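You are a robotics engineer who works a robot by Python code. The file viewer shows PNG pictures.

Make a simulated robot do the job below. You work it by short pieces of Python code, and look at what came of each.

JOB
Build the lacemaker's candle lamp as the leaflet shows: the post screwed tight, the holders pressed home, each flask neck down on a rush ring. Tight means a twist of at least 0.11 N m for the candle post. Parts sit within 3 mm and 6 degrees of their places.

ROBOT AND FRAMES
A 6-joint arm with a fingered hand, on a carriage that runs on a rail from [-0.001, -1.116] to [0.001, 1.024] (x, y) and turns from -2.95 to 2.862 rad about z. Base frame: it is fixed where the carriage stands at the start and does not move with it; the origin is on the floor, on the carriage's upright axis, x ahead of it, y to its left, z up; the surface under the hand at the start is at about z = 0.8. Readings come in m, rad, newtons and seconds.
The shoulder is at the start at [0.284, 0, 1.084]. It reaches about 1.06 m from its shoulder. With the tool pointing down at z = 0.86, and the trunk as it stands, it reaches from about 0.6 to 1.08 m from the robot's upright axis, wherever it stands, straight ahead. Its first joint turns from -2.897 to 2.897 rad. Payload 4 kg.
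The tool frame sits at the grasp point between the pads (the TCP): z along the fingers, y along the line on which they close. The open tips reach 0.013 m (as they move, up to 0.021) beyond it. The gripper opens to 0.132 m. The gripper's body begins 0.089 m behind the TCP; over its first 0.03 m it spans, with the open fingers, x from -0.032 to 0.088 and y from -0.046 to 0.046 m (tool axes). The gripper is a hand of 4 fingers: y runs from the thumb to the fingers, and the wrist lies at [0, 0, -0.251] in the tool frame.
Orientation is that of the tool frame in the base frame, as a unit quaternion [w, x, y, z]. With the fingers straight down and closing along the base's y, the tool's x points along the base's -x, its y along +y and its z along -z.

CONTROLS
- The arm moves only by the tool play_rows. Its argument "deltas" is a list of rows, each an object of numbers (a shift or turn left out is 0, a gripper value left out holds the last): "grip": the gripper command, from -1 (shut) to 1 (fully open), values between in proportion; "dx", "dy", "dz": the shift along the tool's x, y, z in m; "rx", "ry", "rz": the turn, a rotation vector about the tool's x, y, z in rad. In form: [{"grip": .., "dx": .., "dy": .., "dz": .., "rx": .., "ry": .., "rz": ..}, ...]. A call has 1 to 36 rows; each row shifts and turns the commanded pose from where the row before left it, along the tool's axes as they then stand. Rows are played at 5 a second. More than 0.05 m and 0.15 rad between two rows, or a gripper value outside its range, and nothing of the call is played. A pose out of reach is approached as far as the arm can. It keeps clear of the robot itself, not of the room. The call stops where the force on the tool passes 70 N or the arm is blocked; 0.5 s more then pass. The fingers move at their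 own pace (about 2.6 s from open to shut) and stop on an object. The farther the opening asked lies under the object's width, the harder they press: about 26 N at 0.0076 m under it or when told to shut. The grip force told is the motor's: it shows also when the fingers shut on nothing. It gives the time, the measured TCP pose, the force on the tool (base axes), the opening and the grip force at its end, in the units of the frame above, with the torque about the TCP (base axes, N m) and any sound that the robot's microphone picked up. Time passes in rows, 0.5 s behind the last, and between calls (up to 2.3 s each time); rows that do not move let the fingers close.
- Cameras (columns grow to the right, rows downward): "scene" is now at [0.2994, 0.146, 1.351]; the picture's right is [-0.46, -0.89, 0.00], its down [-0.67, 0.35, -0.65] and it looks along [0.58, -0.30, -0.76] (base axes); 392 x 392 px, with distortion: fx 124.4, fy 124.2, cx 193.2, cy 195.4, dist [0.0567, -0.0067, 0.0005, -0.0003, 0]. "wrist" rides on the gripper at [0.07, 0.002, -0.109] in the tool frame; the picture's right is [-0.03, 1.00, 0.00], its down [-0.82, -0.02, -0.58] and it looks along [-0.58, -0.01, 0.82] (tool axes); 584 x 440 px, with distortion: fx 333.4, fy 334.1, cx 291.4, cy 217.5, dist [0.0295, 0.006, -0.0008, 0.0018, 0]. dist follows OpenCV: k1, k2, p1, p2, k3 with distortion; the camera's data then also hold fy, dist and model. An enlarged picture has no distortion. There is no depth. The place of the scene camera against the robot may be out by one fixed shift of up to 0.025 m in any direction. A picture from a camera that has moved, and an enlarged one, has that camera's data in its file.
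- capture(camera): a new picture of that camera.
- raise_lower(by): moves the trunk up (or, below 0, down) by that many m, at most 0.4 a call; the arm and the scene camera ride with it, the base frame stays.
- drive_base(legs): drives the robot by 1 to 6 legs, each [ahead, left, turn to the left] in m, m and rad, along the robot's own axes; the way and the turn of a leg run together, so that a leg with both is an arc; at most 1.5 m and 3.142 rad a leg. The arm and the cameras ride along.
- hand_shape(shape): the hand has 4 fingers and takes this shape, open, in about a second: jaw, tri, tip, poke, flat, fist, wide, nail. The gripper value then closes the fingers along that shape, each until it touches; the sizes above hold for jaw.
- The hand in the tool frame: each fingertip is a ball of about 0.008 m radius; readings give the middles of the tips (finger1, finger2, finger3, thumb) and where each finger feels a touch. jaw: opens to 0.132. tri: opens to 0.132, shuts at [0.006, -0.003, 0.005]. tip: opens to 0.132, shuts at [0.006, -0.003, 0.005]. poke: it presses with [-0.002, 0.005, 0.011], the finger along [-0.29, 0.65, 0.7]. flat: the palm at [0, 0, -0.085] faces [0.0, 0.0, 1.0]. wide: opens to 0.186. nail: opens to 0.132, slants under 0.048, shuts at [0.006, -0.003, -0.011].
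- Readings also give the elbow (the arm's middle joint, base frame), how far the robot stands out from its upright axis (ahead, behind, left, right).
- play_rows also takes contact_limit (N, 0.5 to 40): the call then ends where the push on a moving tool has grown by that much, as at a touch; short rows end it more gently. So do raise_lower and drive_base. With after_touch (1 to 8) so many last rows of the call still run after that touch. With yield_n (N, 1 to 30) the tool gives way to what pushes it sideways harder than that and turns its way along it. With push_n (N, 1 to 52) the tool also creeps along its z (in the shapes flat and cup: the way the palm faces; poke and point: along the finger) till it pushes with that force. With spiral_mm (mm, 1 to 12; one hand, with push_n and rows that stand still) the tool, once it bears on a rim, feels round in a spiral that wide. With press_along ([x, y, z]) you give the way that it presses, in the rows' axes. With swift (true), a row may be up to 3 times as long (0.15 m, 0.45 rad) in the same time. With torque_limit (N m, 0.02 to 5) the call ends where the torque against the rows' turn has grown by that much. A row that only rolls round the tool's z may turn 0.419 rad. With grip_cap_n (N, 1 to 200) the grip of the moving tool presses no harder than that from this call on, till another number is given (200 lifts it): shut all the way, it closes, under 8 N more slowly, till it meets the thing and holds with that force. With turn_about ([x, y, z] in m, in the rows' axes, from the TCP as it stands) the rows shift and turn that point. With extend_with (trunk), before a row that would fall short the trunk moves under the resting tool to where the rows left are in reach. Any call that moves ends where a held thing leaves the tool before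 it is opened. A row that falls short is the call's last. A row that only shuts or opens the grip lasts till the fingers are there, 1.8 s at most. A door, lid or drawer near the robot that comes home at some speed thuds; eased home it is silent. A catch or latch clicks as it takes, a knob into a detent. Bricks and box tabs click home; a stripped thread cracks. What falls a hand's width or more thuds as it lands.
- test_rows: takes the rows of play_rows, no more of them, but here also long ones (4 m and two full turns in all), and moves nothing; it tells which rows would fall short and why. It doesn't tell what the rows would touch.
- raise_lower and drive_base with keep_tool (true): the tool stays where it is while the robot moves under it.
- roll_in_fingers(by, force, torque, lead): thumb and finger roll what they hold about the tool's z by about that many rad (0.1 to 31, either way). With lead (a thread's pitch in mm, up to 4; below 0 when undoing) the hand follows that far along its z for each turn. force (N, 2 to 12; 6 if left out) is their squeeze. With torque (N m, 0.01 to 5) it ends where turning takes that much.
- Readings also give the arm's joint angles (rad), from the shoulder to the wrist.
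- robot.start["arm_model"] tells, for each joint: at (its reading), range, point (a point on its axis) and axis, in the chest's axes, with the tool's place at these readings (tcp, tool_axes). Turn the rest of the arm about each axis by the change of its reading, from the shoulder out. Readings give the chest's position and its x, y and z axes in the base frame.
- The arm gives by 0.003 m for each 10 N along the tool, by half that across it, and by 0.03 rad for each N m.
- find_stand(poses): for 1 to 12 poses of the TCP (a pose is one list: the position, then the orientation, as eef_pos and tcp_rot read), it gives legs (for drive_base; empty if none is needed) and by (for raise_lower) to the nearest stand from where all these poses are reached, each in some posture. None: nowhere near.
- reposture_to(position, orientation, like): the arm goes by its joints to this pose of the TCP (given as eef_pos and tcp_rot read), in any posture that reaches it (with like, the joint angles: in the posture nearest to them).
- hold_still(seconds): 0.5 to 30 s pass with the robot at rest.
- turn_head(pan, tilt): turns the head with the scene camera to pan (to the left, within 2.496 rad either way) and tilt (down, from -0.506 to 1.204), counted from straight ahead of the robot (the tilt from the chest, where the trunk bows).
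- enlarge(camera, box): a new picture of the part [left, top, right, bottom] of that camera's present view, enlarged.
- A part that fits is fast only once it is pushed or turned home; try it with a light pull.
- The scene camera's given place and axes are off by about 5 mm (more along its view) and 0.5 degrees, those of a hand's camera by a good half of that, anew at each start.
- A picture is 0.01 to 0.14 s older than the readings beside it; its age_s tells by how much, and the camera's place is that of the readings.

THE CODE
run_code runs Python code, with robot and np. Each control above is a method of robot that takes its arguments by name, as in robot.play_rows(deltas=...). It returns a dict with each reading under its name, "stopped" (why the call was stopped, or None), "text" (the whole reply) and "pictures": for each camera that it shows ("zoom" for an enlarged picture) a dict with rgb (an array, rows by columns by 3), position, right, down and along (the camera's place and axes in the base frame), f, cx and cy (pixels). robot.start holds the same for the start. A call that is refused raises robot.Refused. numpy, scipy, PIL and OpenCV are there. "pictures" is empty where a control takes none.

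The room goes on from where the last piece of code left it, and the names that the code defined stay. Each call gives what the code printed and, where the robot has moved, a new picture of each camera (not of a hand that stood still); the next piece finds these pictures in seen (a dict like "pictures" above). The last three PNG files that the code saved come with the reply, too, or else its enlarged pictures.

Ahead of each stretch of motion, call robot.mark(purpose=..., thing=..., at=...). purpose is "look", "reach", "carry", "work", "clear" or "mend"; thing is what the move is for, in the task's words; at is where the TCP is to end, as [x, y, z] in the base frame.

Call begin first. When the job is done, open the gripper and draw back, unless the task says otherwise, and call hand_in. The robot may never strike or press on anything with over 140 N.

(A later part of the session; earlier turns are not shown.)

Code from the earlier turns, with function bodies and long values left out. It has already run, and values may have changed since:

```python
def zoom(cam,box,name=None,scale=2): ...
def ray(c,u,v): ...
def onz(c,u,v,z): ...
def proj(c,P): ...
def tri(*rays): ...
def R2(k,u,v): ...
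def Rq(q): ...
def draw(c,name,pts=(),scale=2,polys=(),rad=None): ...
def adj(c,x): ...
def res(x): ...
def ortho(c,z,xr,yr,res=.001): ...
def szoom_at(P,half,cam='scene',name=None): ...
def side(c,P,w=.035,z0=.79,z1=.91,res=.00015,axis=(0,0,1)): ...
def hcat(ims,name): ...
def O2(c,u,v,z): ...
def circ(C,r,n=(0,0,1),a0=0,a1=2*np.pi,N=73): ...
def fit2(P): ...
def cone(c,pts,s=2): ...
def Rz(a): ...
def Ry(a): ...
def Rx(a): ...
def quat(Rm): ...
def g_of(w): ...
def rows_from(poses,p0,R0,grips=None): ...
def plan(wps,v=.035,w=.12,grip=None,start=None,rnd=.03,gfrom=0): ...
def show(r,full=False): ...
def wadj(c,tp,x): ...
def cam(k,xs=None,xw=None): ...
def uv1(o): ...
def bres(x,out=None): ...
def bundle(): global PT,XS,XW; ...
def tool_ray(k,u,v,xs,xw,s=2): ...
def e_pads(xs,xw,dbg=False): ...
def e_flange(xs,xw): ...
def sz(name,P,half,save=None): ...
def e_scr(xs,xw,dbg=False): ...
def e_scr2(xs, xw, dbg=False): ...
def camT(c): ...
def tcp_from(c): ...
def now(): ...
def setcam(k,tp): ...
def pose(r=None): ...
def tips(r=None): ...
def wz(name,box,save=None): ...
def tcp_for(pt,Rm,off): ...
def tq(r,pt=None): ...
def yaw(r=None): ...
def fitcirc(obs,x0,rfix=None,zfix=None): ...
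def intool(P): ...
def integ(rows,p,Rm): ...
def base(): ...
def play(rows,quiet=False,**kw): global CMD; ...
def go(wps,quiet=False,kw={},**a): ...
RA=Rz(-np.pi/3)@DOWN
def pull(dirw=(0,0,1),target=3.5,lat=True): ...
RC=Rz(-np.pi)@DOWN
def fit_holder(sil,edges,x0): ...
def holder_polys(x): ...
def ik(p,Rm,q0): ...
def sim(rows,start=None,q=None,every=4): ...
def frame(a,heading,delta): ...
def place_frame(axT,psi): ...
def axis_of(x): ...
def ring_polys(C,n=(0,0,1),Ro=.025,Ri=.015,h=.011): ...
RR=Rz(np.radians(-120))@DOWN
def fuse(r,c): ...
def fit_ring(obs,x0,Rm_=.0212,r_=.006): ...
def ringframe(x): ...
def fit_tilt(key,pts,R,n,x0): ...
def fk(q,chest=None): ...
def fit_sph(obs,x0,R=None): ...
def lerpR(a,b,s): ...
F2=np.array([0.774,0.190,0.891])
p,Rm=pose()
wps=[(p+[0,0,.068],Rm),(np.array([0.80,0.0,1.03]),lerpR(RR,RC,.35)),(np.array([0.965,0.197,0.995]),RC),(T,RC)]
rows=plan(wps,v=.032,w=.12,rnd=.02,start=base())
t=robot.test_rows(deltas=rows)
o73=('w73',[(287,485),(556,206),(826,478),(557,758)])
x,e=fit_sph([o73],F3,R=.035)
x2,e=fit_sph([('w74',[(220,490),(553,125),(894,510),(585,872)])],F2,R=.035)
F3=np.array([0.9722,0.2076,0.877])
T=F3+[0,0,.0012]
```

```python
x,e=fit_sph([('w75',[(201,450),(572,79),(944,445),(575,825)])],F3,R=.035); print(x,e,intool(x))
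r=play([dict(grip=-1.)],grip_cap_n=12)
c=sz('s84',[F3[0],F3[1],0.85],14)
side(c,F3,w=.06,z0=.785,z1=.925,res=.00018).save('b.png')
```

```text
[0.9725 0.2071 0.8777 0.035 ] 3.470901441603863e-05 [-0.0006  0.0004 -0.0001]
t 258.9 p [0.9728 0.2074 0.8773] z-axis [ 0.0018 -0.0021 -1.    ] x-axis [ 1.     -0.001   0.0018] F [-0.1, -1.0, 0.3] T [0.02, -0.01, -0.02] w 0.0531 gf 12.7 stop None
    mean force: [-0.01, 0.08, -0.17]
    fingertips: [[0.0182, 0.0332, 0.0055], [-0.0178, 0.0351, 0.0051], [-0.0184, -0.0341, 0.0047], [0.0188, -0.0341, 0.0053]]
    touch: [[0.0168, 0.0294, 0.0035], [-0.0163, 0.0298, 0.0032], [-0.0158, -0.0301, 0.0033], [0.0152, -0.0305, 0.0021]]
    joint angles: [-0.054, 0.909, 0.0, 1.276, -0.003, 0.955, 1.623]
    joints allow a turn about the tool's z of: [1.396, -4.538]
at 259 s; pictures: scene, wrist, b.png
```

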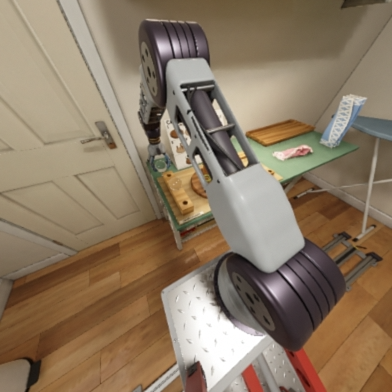

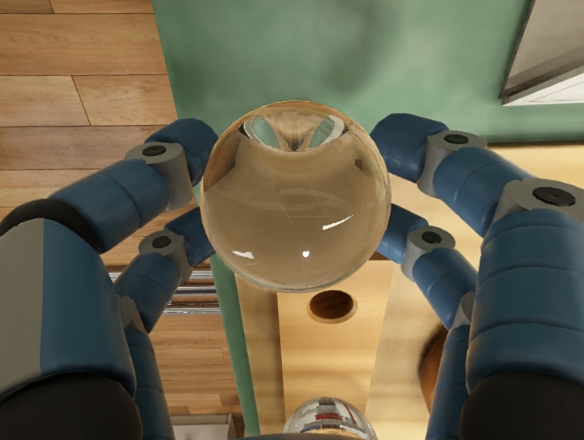

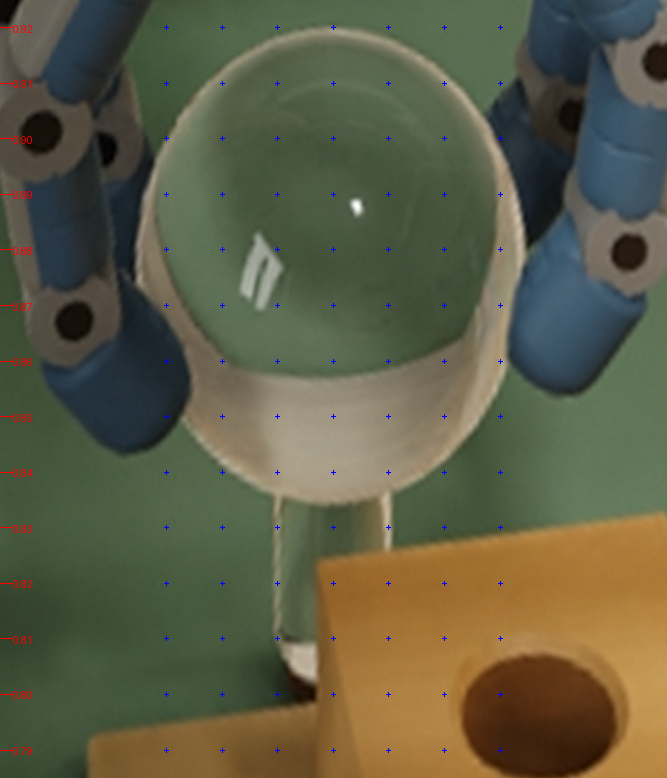

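```python
HFb=np.array([0.8342,-0.0320])
CMD=None
p,Rm=pose()
T=np.array([HFb[0],HFb[1],1.004])
robot.mark(purpose='carry',thing='flask',at=T.tolist())
wps=[(p+[0,0,.075],Rm),(np.array([0.93,0.16,1.01]),RC),(T+[.004,.010,.012],RC),(T,RC)]
r=go(wps,v=.024,w=.11,rnd=.02)
c=sz('s85',[HFb[0],HFb[1],0.945],14,'a.png')
side(c,[HFb[0],HFb[1],0],w=.04,z0=.88,z1=1.0,res=.00015).save('b.png')
cw=wz('w76',[220,40,370,153],'c.png')
```

```text
t 262.9 p [ 0.8333 -0.0332  1.0047] z-axis [-0.0041  0.0012 -1.    ] x-axis [ 1.     -0.0014 -0.0041] F [-1.1, 0.2, -2.9] T [0.02, -0.01, -0.02] w 0.0528 gf 12.5 stop None
    fingertips: [[0.0182, 0.0332, 0.0055], [-0.0182, 0.0341, 0.0048], [-0.0184, -0.0341, 0.0047], [0.0188, -0.0341, 0.0053]]
    touch: [[0.0161, 0.0295, 0.0034], [-0.0163, 0.0299, 0.004], [-0.0161, -0.0304, 0.0037], [0.016, -0.0299, 0.0019]]
    joint angles: [0.356, 0.538, 0.0, 1.611, 0.0, 0.997, 1.21]
    joints allow a turn about the tool's z of: [1.745, -4.189]
err mm [-0.9468 -1.1644  0.7486]
at 263 s; pictures: scene, wrist, a.png, b.png, c.png
```

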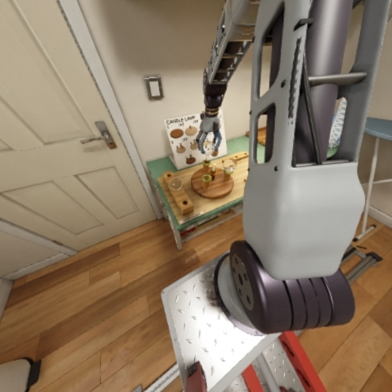

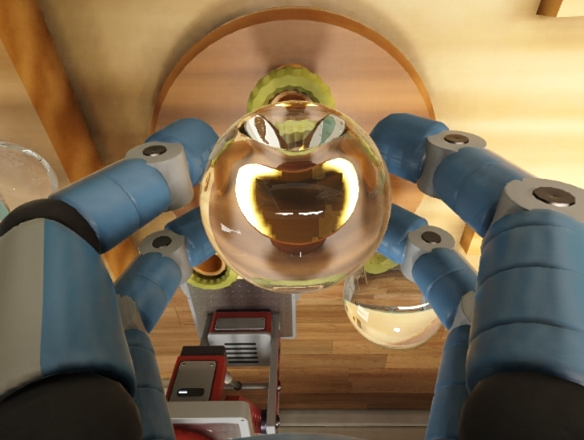

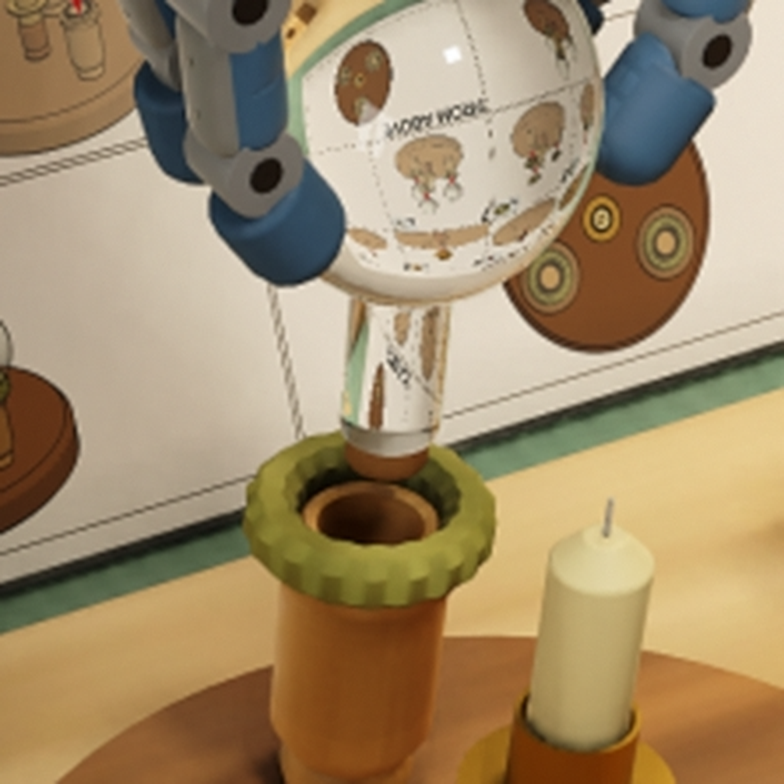

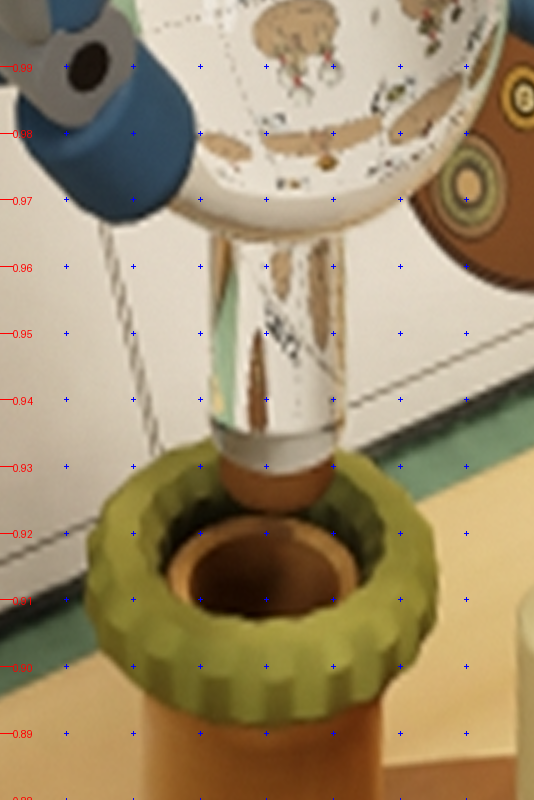

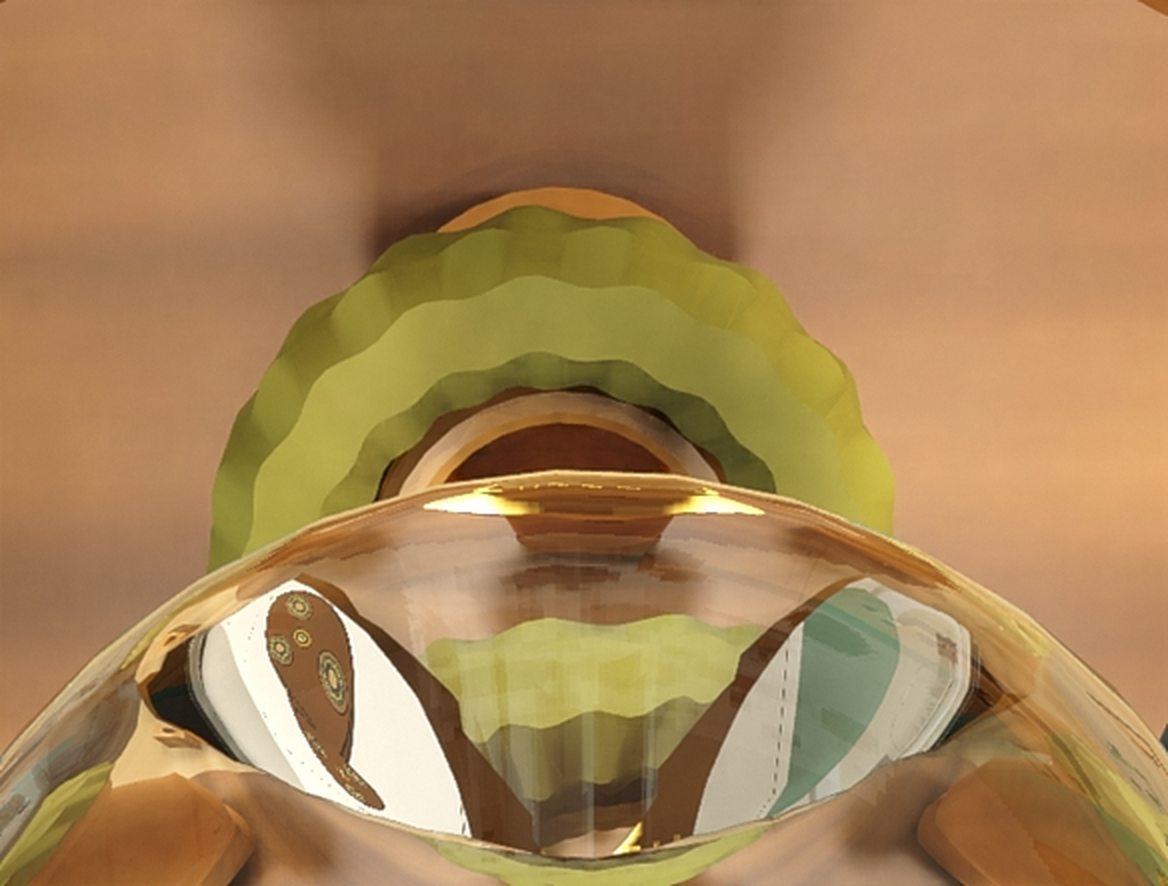

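```python
p,Rm=pose()
T=np.array([p[0]+.0016,p[1]+.0013,0.949])
robot.mark(purpose='carry',thing='flask',at=T.tolist())
zs=[p[2]-.002,p[2]-.006]+list(np.linspace(p[2]-.011,0.956,9))+[.953,.951,.9495,.9485]
ps=[(np.array([T[0],T[1],z]),Rm) for z in zs]
r=play(rows_from(ps,p,Rm)+[dict(),dict()],contact_limit=3.5)
c=sz('s86',[HFb[0],HFb[1],0.93],14,'a.png')
side(c,[HFb[0],HFb[1],0],w=.045,z0=.87,z1=.99,res=.00015).save('b.png')
```

```text
t 267.5 p [ 0.8363 -0.0309  0.9491] z-axis [-0.0025  0.0012 -1.    ] x-axis [ 1.     -0.0015 -0.0025] F [-0.2, 0.6, 0.2] T [-0.01, 0.01, -0.01] w 0.0521 gf 11.5 stop None
    mean force: [0.04, 0.07, -1.36]
    fingertips: [[0.0182, 0.0332, 0.0055], [-0.0182, 0.0341, 0.0048], [-0.0184, -0.0341, 0.0047], [0.0188, -0.0341, 0.0053]]
    touch: [[0.0163, 0.029, 0.0043], [-0.017, 0.0295, 0.004], [-0.0161, -0.0307, 0.0041], [0.0152, -0.0306, 0.002]]
    joint angles: [0.351, 0.607, 0.0, 1.655, 0.0, 0.881, 1.215]
    joints allow a turn about the tool's z of: [1.745, -4.189]
at 268 s; pictures: scene, wrist, a.png, b.png
```

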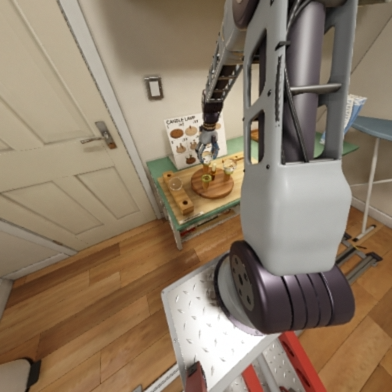

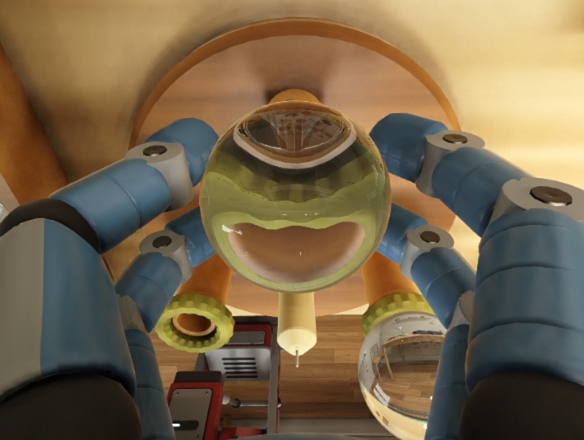

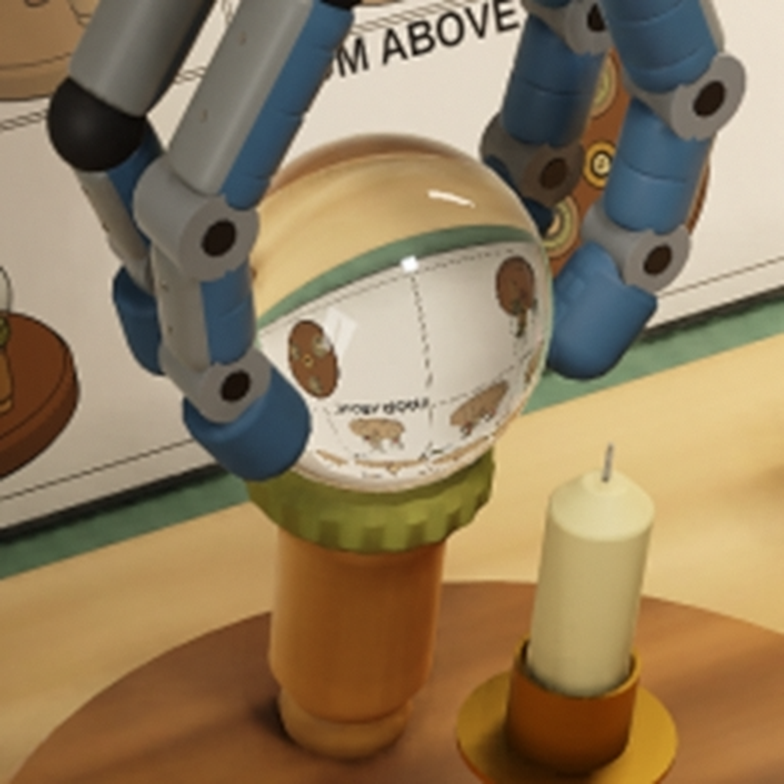

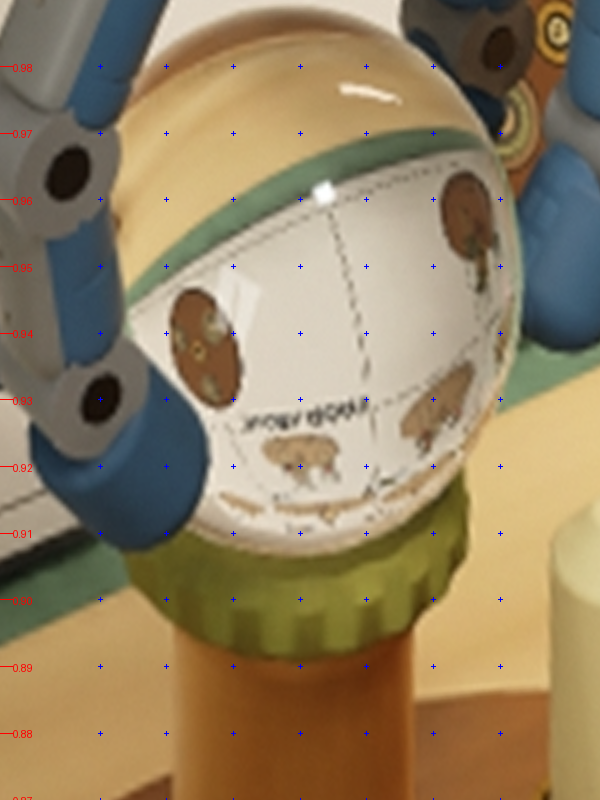

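```python
r=play([dict(dz=.0008),dict(),dict()])
print(r.get('mean force'))
robot.mark(purpose='clear',thing='flask',at=pose()[0].tolist())
r=play([dict(grip=g_of(.088))])
c=sz('s87',[HFb[0],HFb[1],0.93],14,'a.png')
side(c,[HFb[0],HFb[1],0],w=.045,z0=.87,z1=.99,res=.00015).save('b.png')
```

```text
t 268.6 p [ 0.8361 -0.0308  0.9484] z-axis [-0.0034  0.0016 -1.    ] x-axis [ 1.     -0.0015 -0.0034] F [0.1, 0.7, 2.3] T [0.02, -0.01, 0.01] w 0.0521 gf 12.5 stop None
    mean force: [0.16, 0.04, 1.97]
    fingertips: [[0.0182, 0.0332, 0.0055], [-0.0182, 0.0341, 0.0048], [-0.0184, -0.0341, 0.0047], [0.0177, -0.0342, 0.0053]]
    touch: [[0.0161, 0.0284, 0.0038], [-0.0162, 0.0301, 0.0042], [-0.0161, -0.0308, 0.0041], [0.0158, -0.0301, 0.0018]]
    joint angles: [0.351, 0.609, 0.0, 1.655, 0.0, 0.881, 1.215]
    joints allow a turn about the tool's z of: [1.745, -4.189]
[0.16, 0.04, 1.97]
t 270.6 p [ 0.8359 -0.0307  0.949 ] z-axis [-0.003   0.0013 -1.    ] x-axis [ 1.    -0.002 -0.003] F [-0.2, 0.1, 1.4] T [-0.03, -0.01, -0.03] w 0.0864 gf 0.0 stop None
    mean force: [-0.03, -0.15, -0.16]
    fingertips: [[0.0178, 0.0525, 0.0057], [-0.0172, 0.0525, 0.0056], [-0.0176, -0.0519, 0.0053], [0.0191, -0.0514, 0.0049]]
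    joint angles: [0.351, 0.607, 0.0, 1.656, 0.0, 0.881, 1.216]
    joints allow a turn about the tool's z of: [1.745, -4.189]
at 271 s; pictures: scene, wrist, a.png, b.png
```

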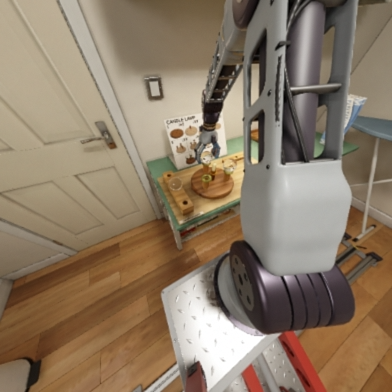

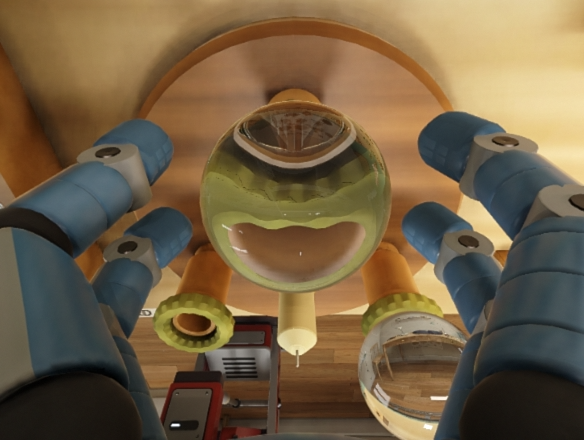

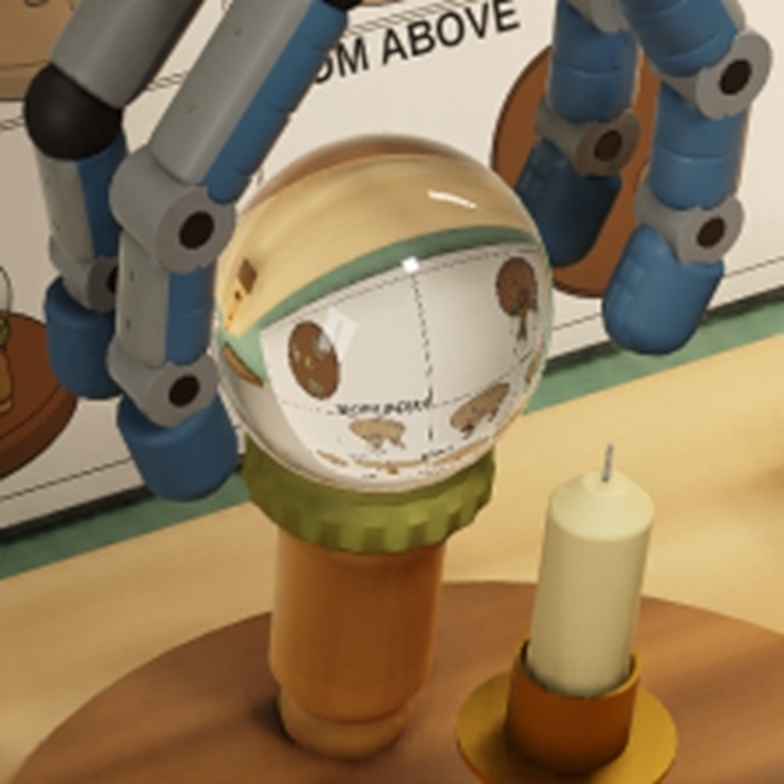

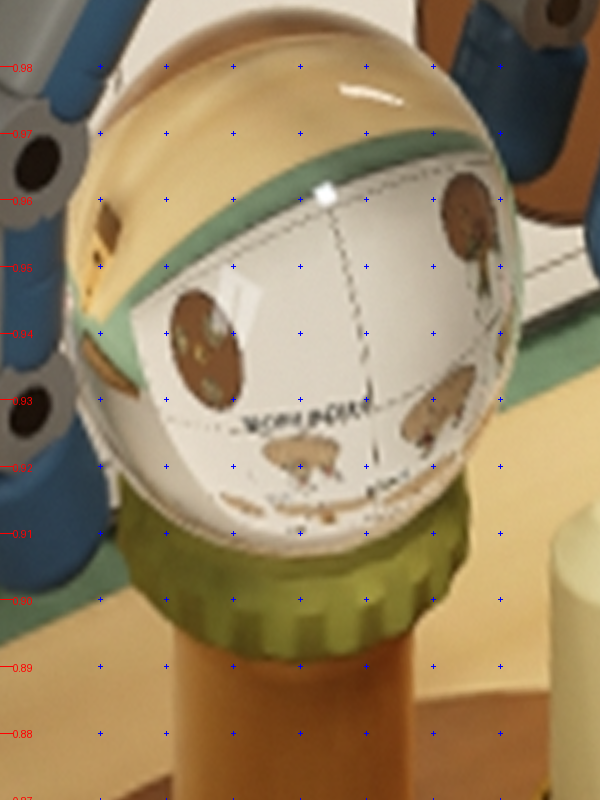

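```python
CMD=None
p,Rm=pose()
F2=np.array([0.7745,0.1892,0.8918])
T=F2+[0,0,.0012]
robot.mark(purpose='reach',thing='flask',at=T.tolist())
wps=[(p+[0,0,.068],Rm),(np.array([0.81,0.06,1.025]),lerpR(RC,RR,.45)),(np.array([F2[0]+.002,F2[1]-.008,0.985]),lerpR(RC,RR,.97)),(T+[0,0,.05],RR),(T+[0,0,.025],RR),(T,RR)]
rows=plan(wps,v=.026,w=.12,rnd=.018,start=base())
t=robot.test_rows(deltas=rows); print(len(rows),t['text'][:200])
if t['text'].startswith('every row'):
    r=go(wps,v=.026,w=.12,rnd=.018)
    c=wz('w77',[150,80,450,306],'a.png')
```

```text
18 every row is in reach
fingertips at the last pose, as now bent (base frame): [[0.829, 0.178, 0.885], [0.811, 0.147, 0.885], [0.721, 0.199, 0.886], [0.739, 0.231, 0.886]]
t 274.7 p [0.7752 0.1887 0.8909] z-axis [ 0.0024 -0.0034 -1.    ] x-axis [ 0.5045  0.8634 -0.0017] F [0.1, -0.7, 0.6] T [-0.01, -0.02, 0.0] w 0.0864 gf 0.0 stop None
    fingertips: [[0.0178, 0.0525, 0.0057], [-0.0172, 0.0525, 0.0056], [-0.0176, -0.0519, 0.0053], [0.0191, -0.0514, 0.0049]]
    joint angles: [-0.035, 0.525, 0.0, 2.021, -0.005, 0.593, 0.564]
    joints allow a turn about the tool's z of: [2.443, -3.491]
err mm [ 0.7441 -0.5215 -2.0526]
at 275 s; pictures: scene, wrist, a.png
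```

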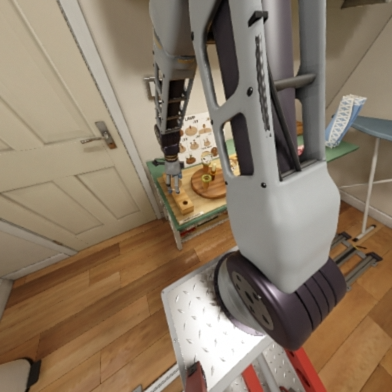

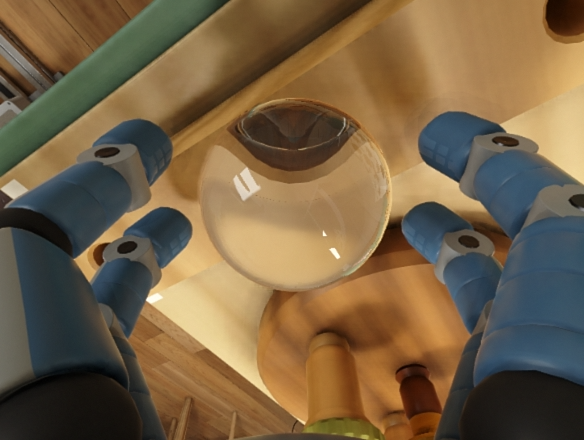

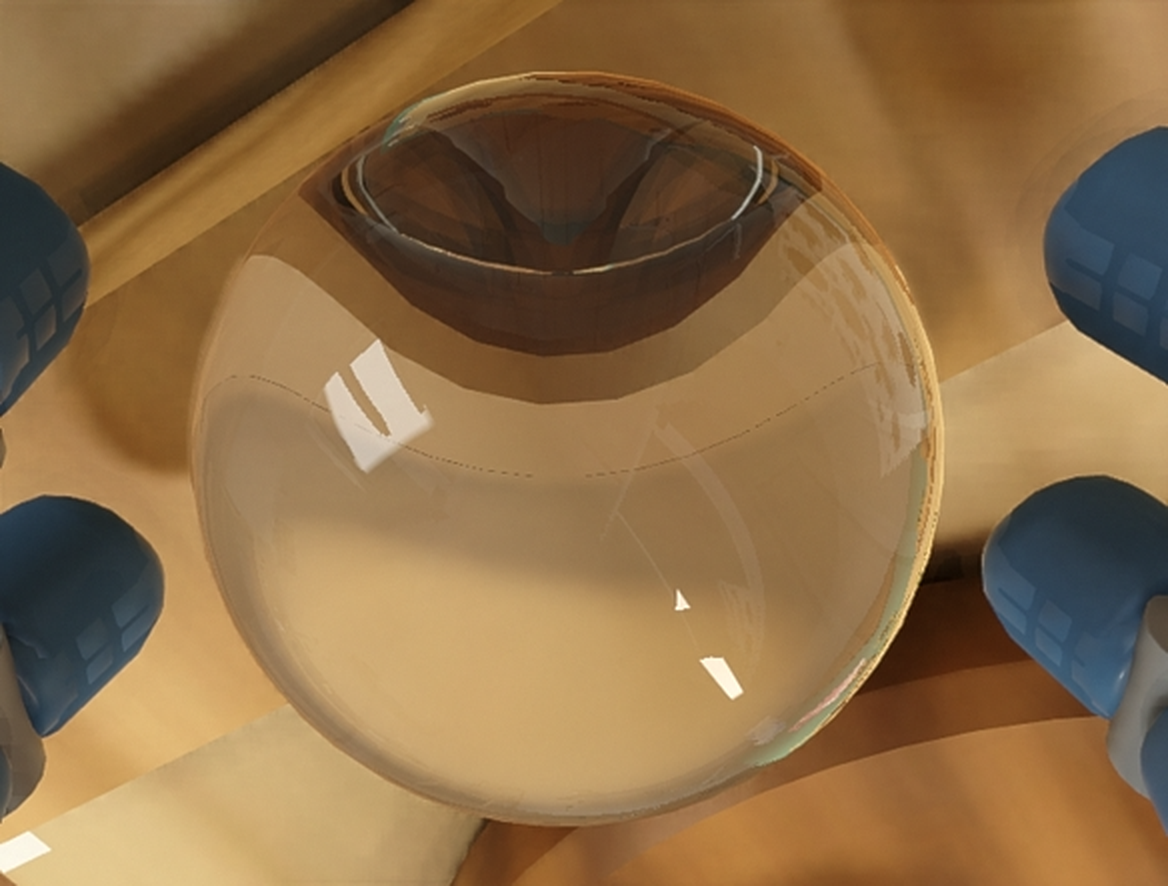

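```python
x,e=fit_sph([('w77',[(191,450),(566,71),(943,442),(570,827)])],F2,R=.035); print(x,e,intool(x))
r=play([dict(grip=-1.)],grip_cap_n=12)
c=wz('w78',[150,80,450,306],'a.png')
```

```text
[0.7754 0.189  0.8922 0.035 ] 5.2766351578789616e-05 [ 0.0004 -0.0001 -0.0012]
t 277.4 p [0.7754 0.1889 0.8915] z-axis [ 0.003 -0.003 -1.   ] x-axis [ 0.5039  0.8638 -0.0011] F [0.5, 0.0, 0.4] T [-0.01, 0.01, 0.0] w 0.052 gf 11.8 stop None
    mean force: [-0.25, -0.18, -0.06]
    fingertips: [[0.0186, 0.0338, 0.0051], [-0.0186, 0.0341, 0.0046], [-0.0185, -0.034, 0.0048], [0.0193, -0.034, 0.0046]]
    touch: [[0.0168, 0.0298, 0.0034], [-0.0161, 0.0294, 0.004], [-0.0178, -0.0295, 0.0047], [0.0169, -0.0286, 0.0023]]
    joint angles: [-0.037, 0.524, 0.0, 2.021, -0.005, 0.593, 0.564]
    joints allow a turn about the tool's z of: [2.443, -3.491]
at 277 s; pictures: scene, wrist, a.png
```

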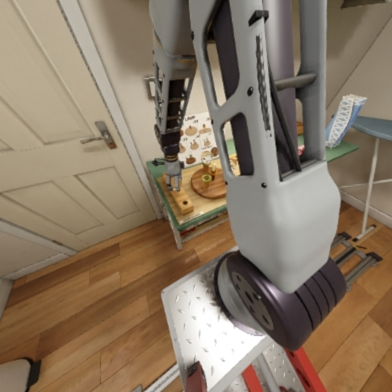

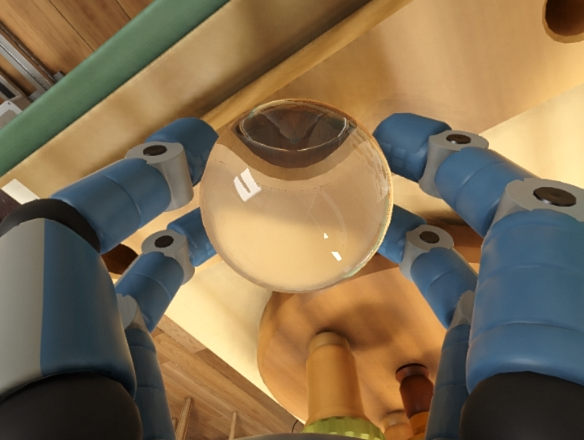

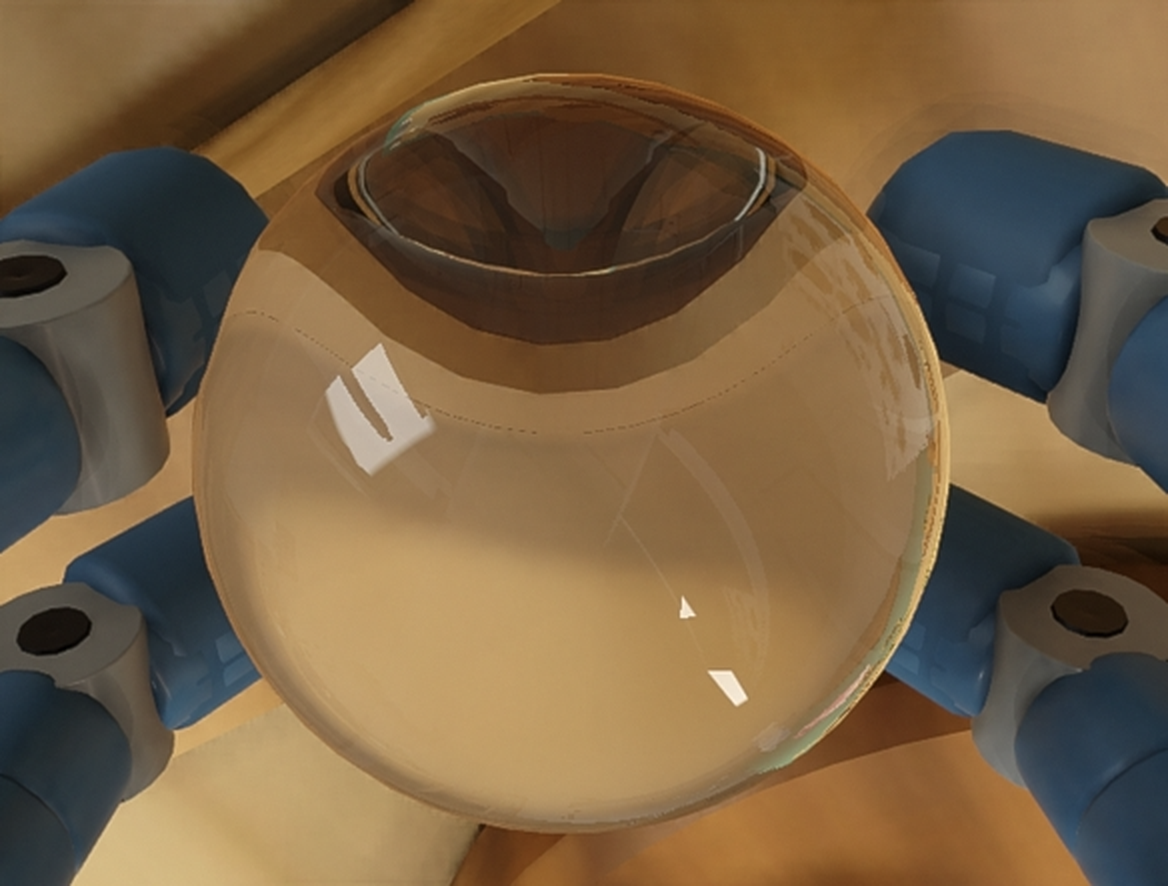

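```python
HLb=np.array([0.7153,0.0386])
CMD=None
p,Rm=pose()
T=np.array([HLb[0],HLb[1],1.003])
robot.mark(purpose='carry',thing='flask',at=T.tolist())
wps=[(p+[0,0,.074],Rm),(np.array([0.762,0.16,1.012]),lerpR(RR,RA,.2)),(T+[.004,.010,.012],lerpR(RR,RA,.97)),(T,RA)]
r=go(wps,v=.022,w=.12,rnd=.018)
c=sz('s88',[HLb[0],HLb[1],0.945],16,'a.png')
side(c,[HLb[0],HLb[1],0],w=.04,z0=.88,z1=1.0,res=.00015).save('b.png')
cw=wz('w79',[220,40,370,153],'c.png')
```

```text
t 281.0 p [0.7143 0.0382 1.0037] z-axis [-0.0042  0.0033 -1.    ] x-axis [-0.5006  0.8657  0.0049] F [0.8, 1.1, -1.4] T [-0.01, 0.0, 0.0] w 0.052 gf 12.1 stop None
    fingertips: [[0.0186, 0.0338, 0.0051], [-0.0186, 0.0341, 0.0046], [-0.0185, -0.034, 0.0048], [0.0193, -0.034, 0.0046]]
    touch: [[0.0169, 0.0305, 0.0039], [-0.0165, 0.0288, 0.0039], [-0.0172, -0.0287, 0.0043], [0.0168, -0.0289, 0.0027]]
    joint angles: [0.302, 0.267, 0.0, 2.056, 0.003, 0.824, -0.834]
    joints allow a turn about the tool's z of: [3.84, -2.094]
err mm [-1.0397 -0.4175  0.7377]
at 281 s; pictures: scene, wrist, a.png, b.png, c.png
```

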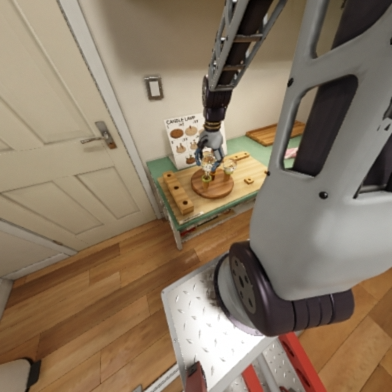

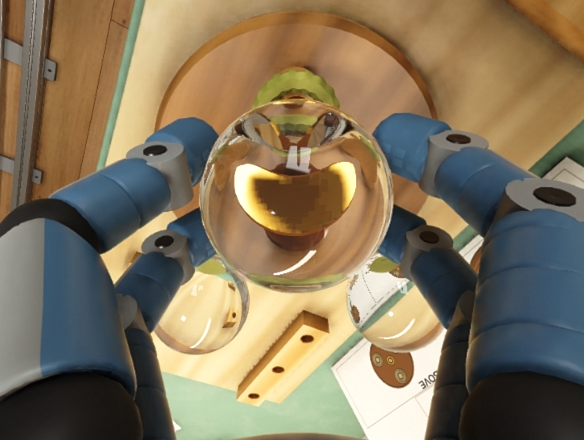

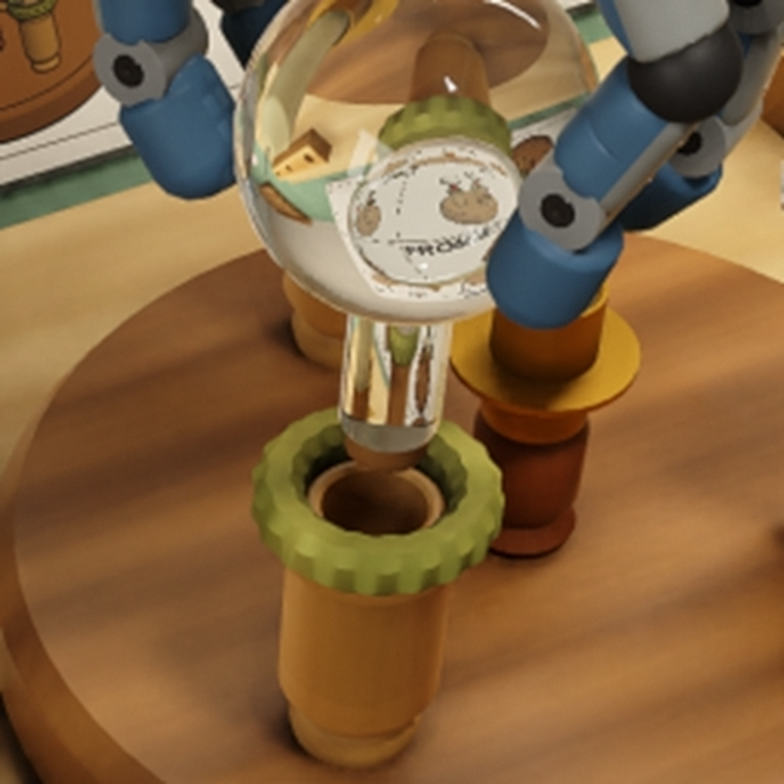

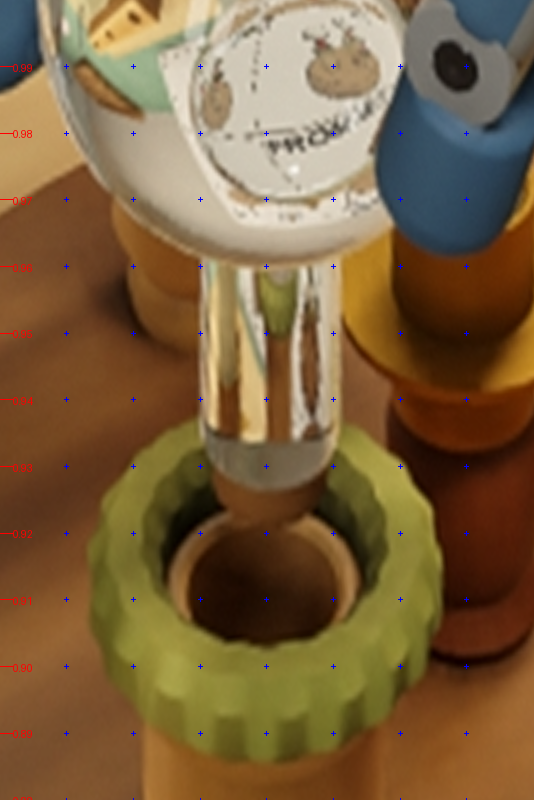

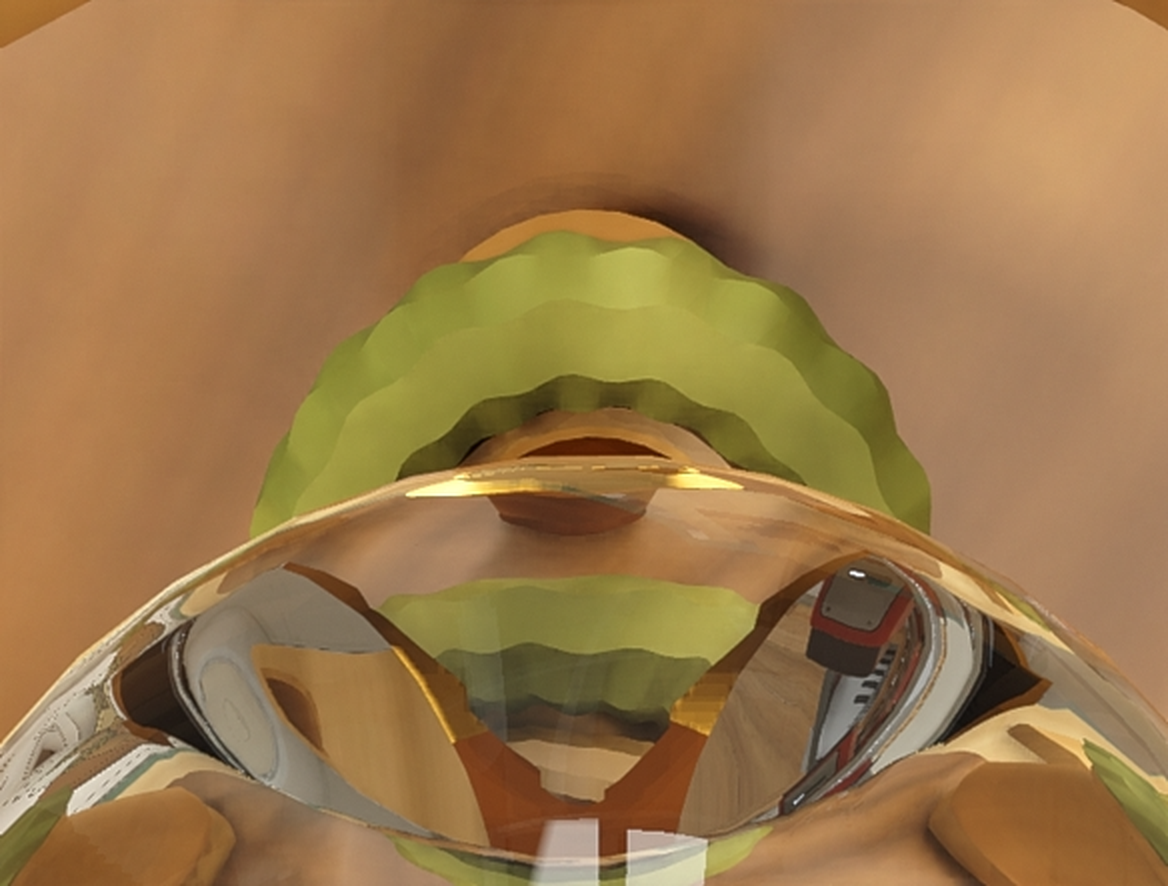

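```python
p,Rm=pose()
T=np.array([p[0]+.0008,p[1]+.0009,0.9475])
robot.mark(purpose='carry',thing='flask',at=T.tolist())
zs=[p[2]-.002,p[2]-.006]+list(np.linspace(p[2]-.011,0.955,9))+[.952,.950,.9485,.9473]
ps=[(np.array([T[0],T[1],z]),Rm) for z in zs]
r=play(rows_from(ps,p,Rm)+[dict(),dict()],contact_limit=4)
c=sz('s89',[HLb[0],HLb[1],0.93],16,'a.png')
side(c,[HLb[0],HLb[1],0],w=.045,z0=.87,z1=.99,res=.00015).save('b.png')
```

```text
t 284.5 p [0.7164 0.039  0.9481] z-axis [-0.004  0.002 -1.   ] x-axis [-0.5076  0.8616  0.0038] F [0.0, 0.0, 0.8] T [-0.02, 0.04, -0.01] w 0.052 gf 12.0 stop None
    mean force: [-0.31, 0.11, -0.17]
    fingertips: [[0.0186, 0.0338, 0.0051], [-0.0186, 0.0341, 0.0046], [-0.0185, -0.034, 0.0048], [0.0189, -0.033, 0.005]]
    touch: [[0.0167, 0.0298, 0.0041], [-0.0164, 0.0288, 0.0041], [-0.0168, -0.0287, 0.0042], [0.0168, -0.0292, 0.0018]]
    joint angles: [0.298, 0.361, 0.0, 2.101, 0.002, 0.684, -0.838]
    joints allow a turn about the tool's z of: [3.84, -2.094]
at 285 s; pictures: scene, wrist, a.png, b.png
```

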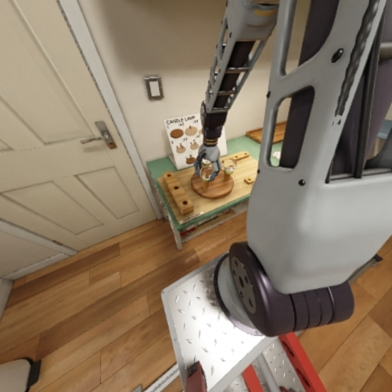

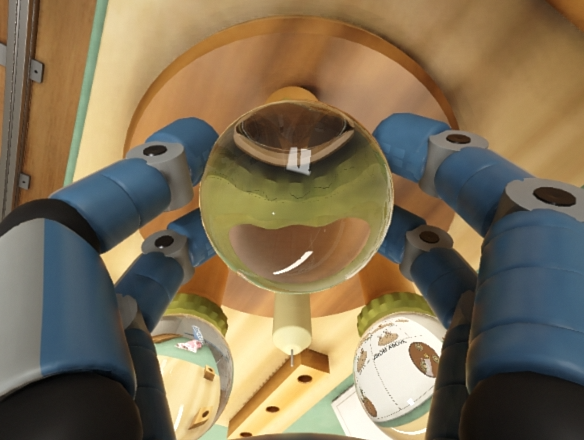

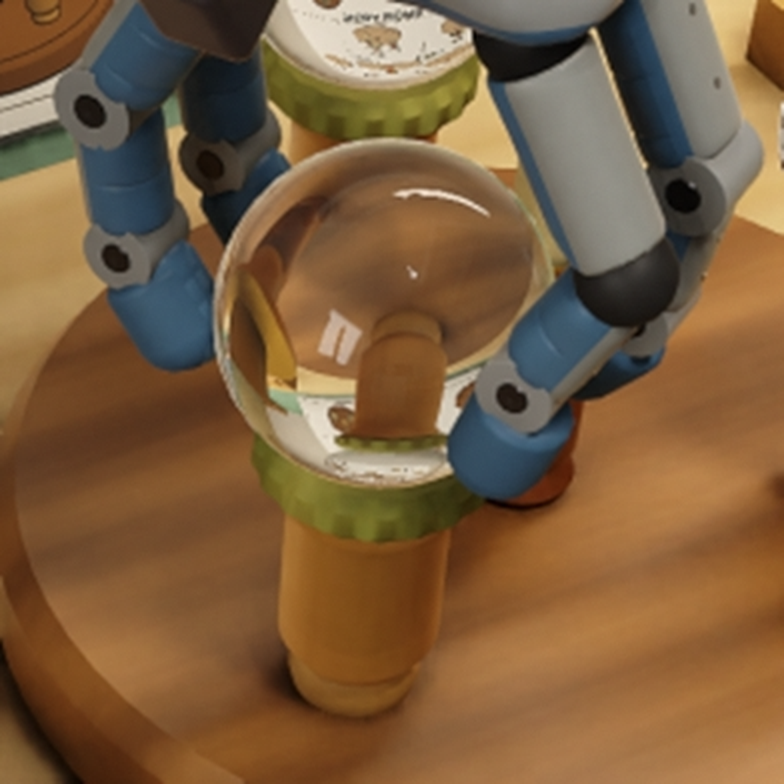

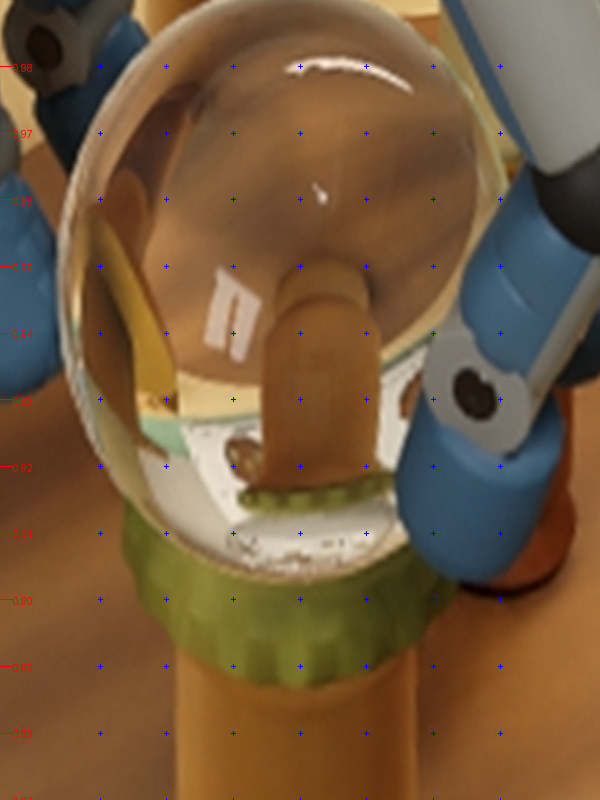

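```python
p,Rm=pose()
T=np.array([0.70,0.045,1.12])
robot.mark(purpose='clear',thing='flask',at=T.tolist())
r=play([dict(grip=g_of(.092))])
CMD=None
if r['width']>.08:
    p,Rm=pose()
    r=go([(p+[0,0,.08],Rm),(T,Rm)],v=.03,rnd=.02)
c=sz('s90',[0.755,-0.03,0.91],30,'a.png')
cw=wz('w80',[100,0,500,301],'b.png')
```

```text
t 290.3 p [0.7169 0.0389 0.9454] z-axis [-0.003   0.0025 -1.    ] x-axis [-0.5077  0.8615  0.0036] F [-0.4, 0.3, -0.6] T [0.0, 0.0, 0.01] w 0.0863 gf 0.0 stop None
    mean force: [0.06, -0.03, 0.22]
    fingertips: [[0.0185, 0.0532, 0.0048], [-0.0177, 0.0537, 0.005], [-0.018, -0.0536, 0.0052], [0.0184, -0.0532, 0.0052]]
    joint angles: [0.298, 0.365, 0.0, 2.103, 0.003, 0.677, -0.84]
    joints allow a turn about the tool's z of: [3.84, -2.094]
t 292.3 p [0.6996 0.0451 1.1206] z-axis [-0.0022  0.0021 -1.    ] x-axis [-0.5067  0.8621  0.0029] F [-0.1, 0.3, 0.1] T [0.03, 0.02, 0.02] w 0.0863 gf 0.1 stop None
    fingertips: [[0.0185, 0.0532, 0.0048], [-0.0177, 0.0537, 0.005], [-0.018, -0.0538, 0.0046], [0.0184, -0.0532, 0.0052]]
    joint angles: [0.297, 0.098, 0.0, 1.93, 0.002, 1.117, -0.834]
    joints allow a turn about the tool's z of: [3.84, -2.094]
err mm [-0.407   0.0738  0.558 ]
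at 292 s; pictures: scene, wrist, a.png, b.png
```

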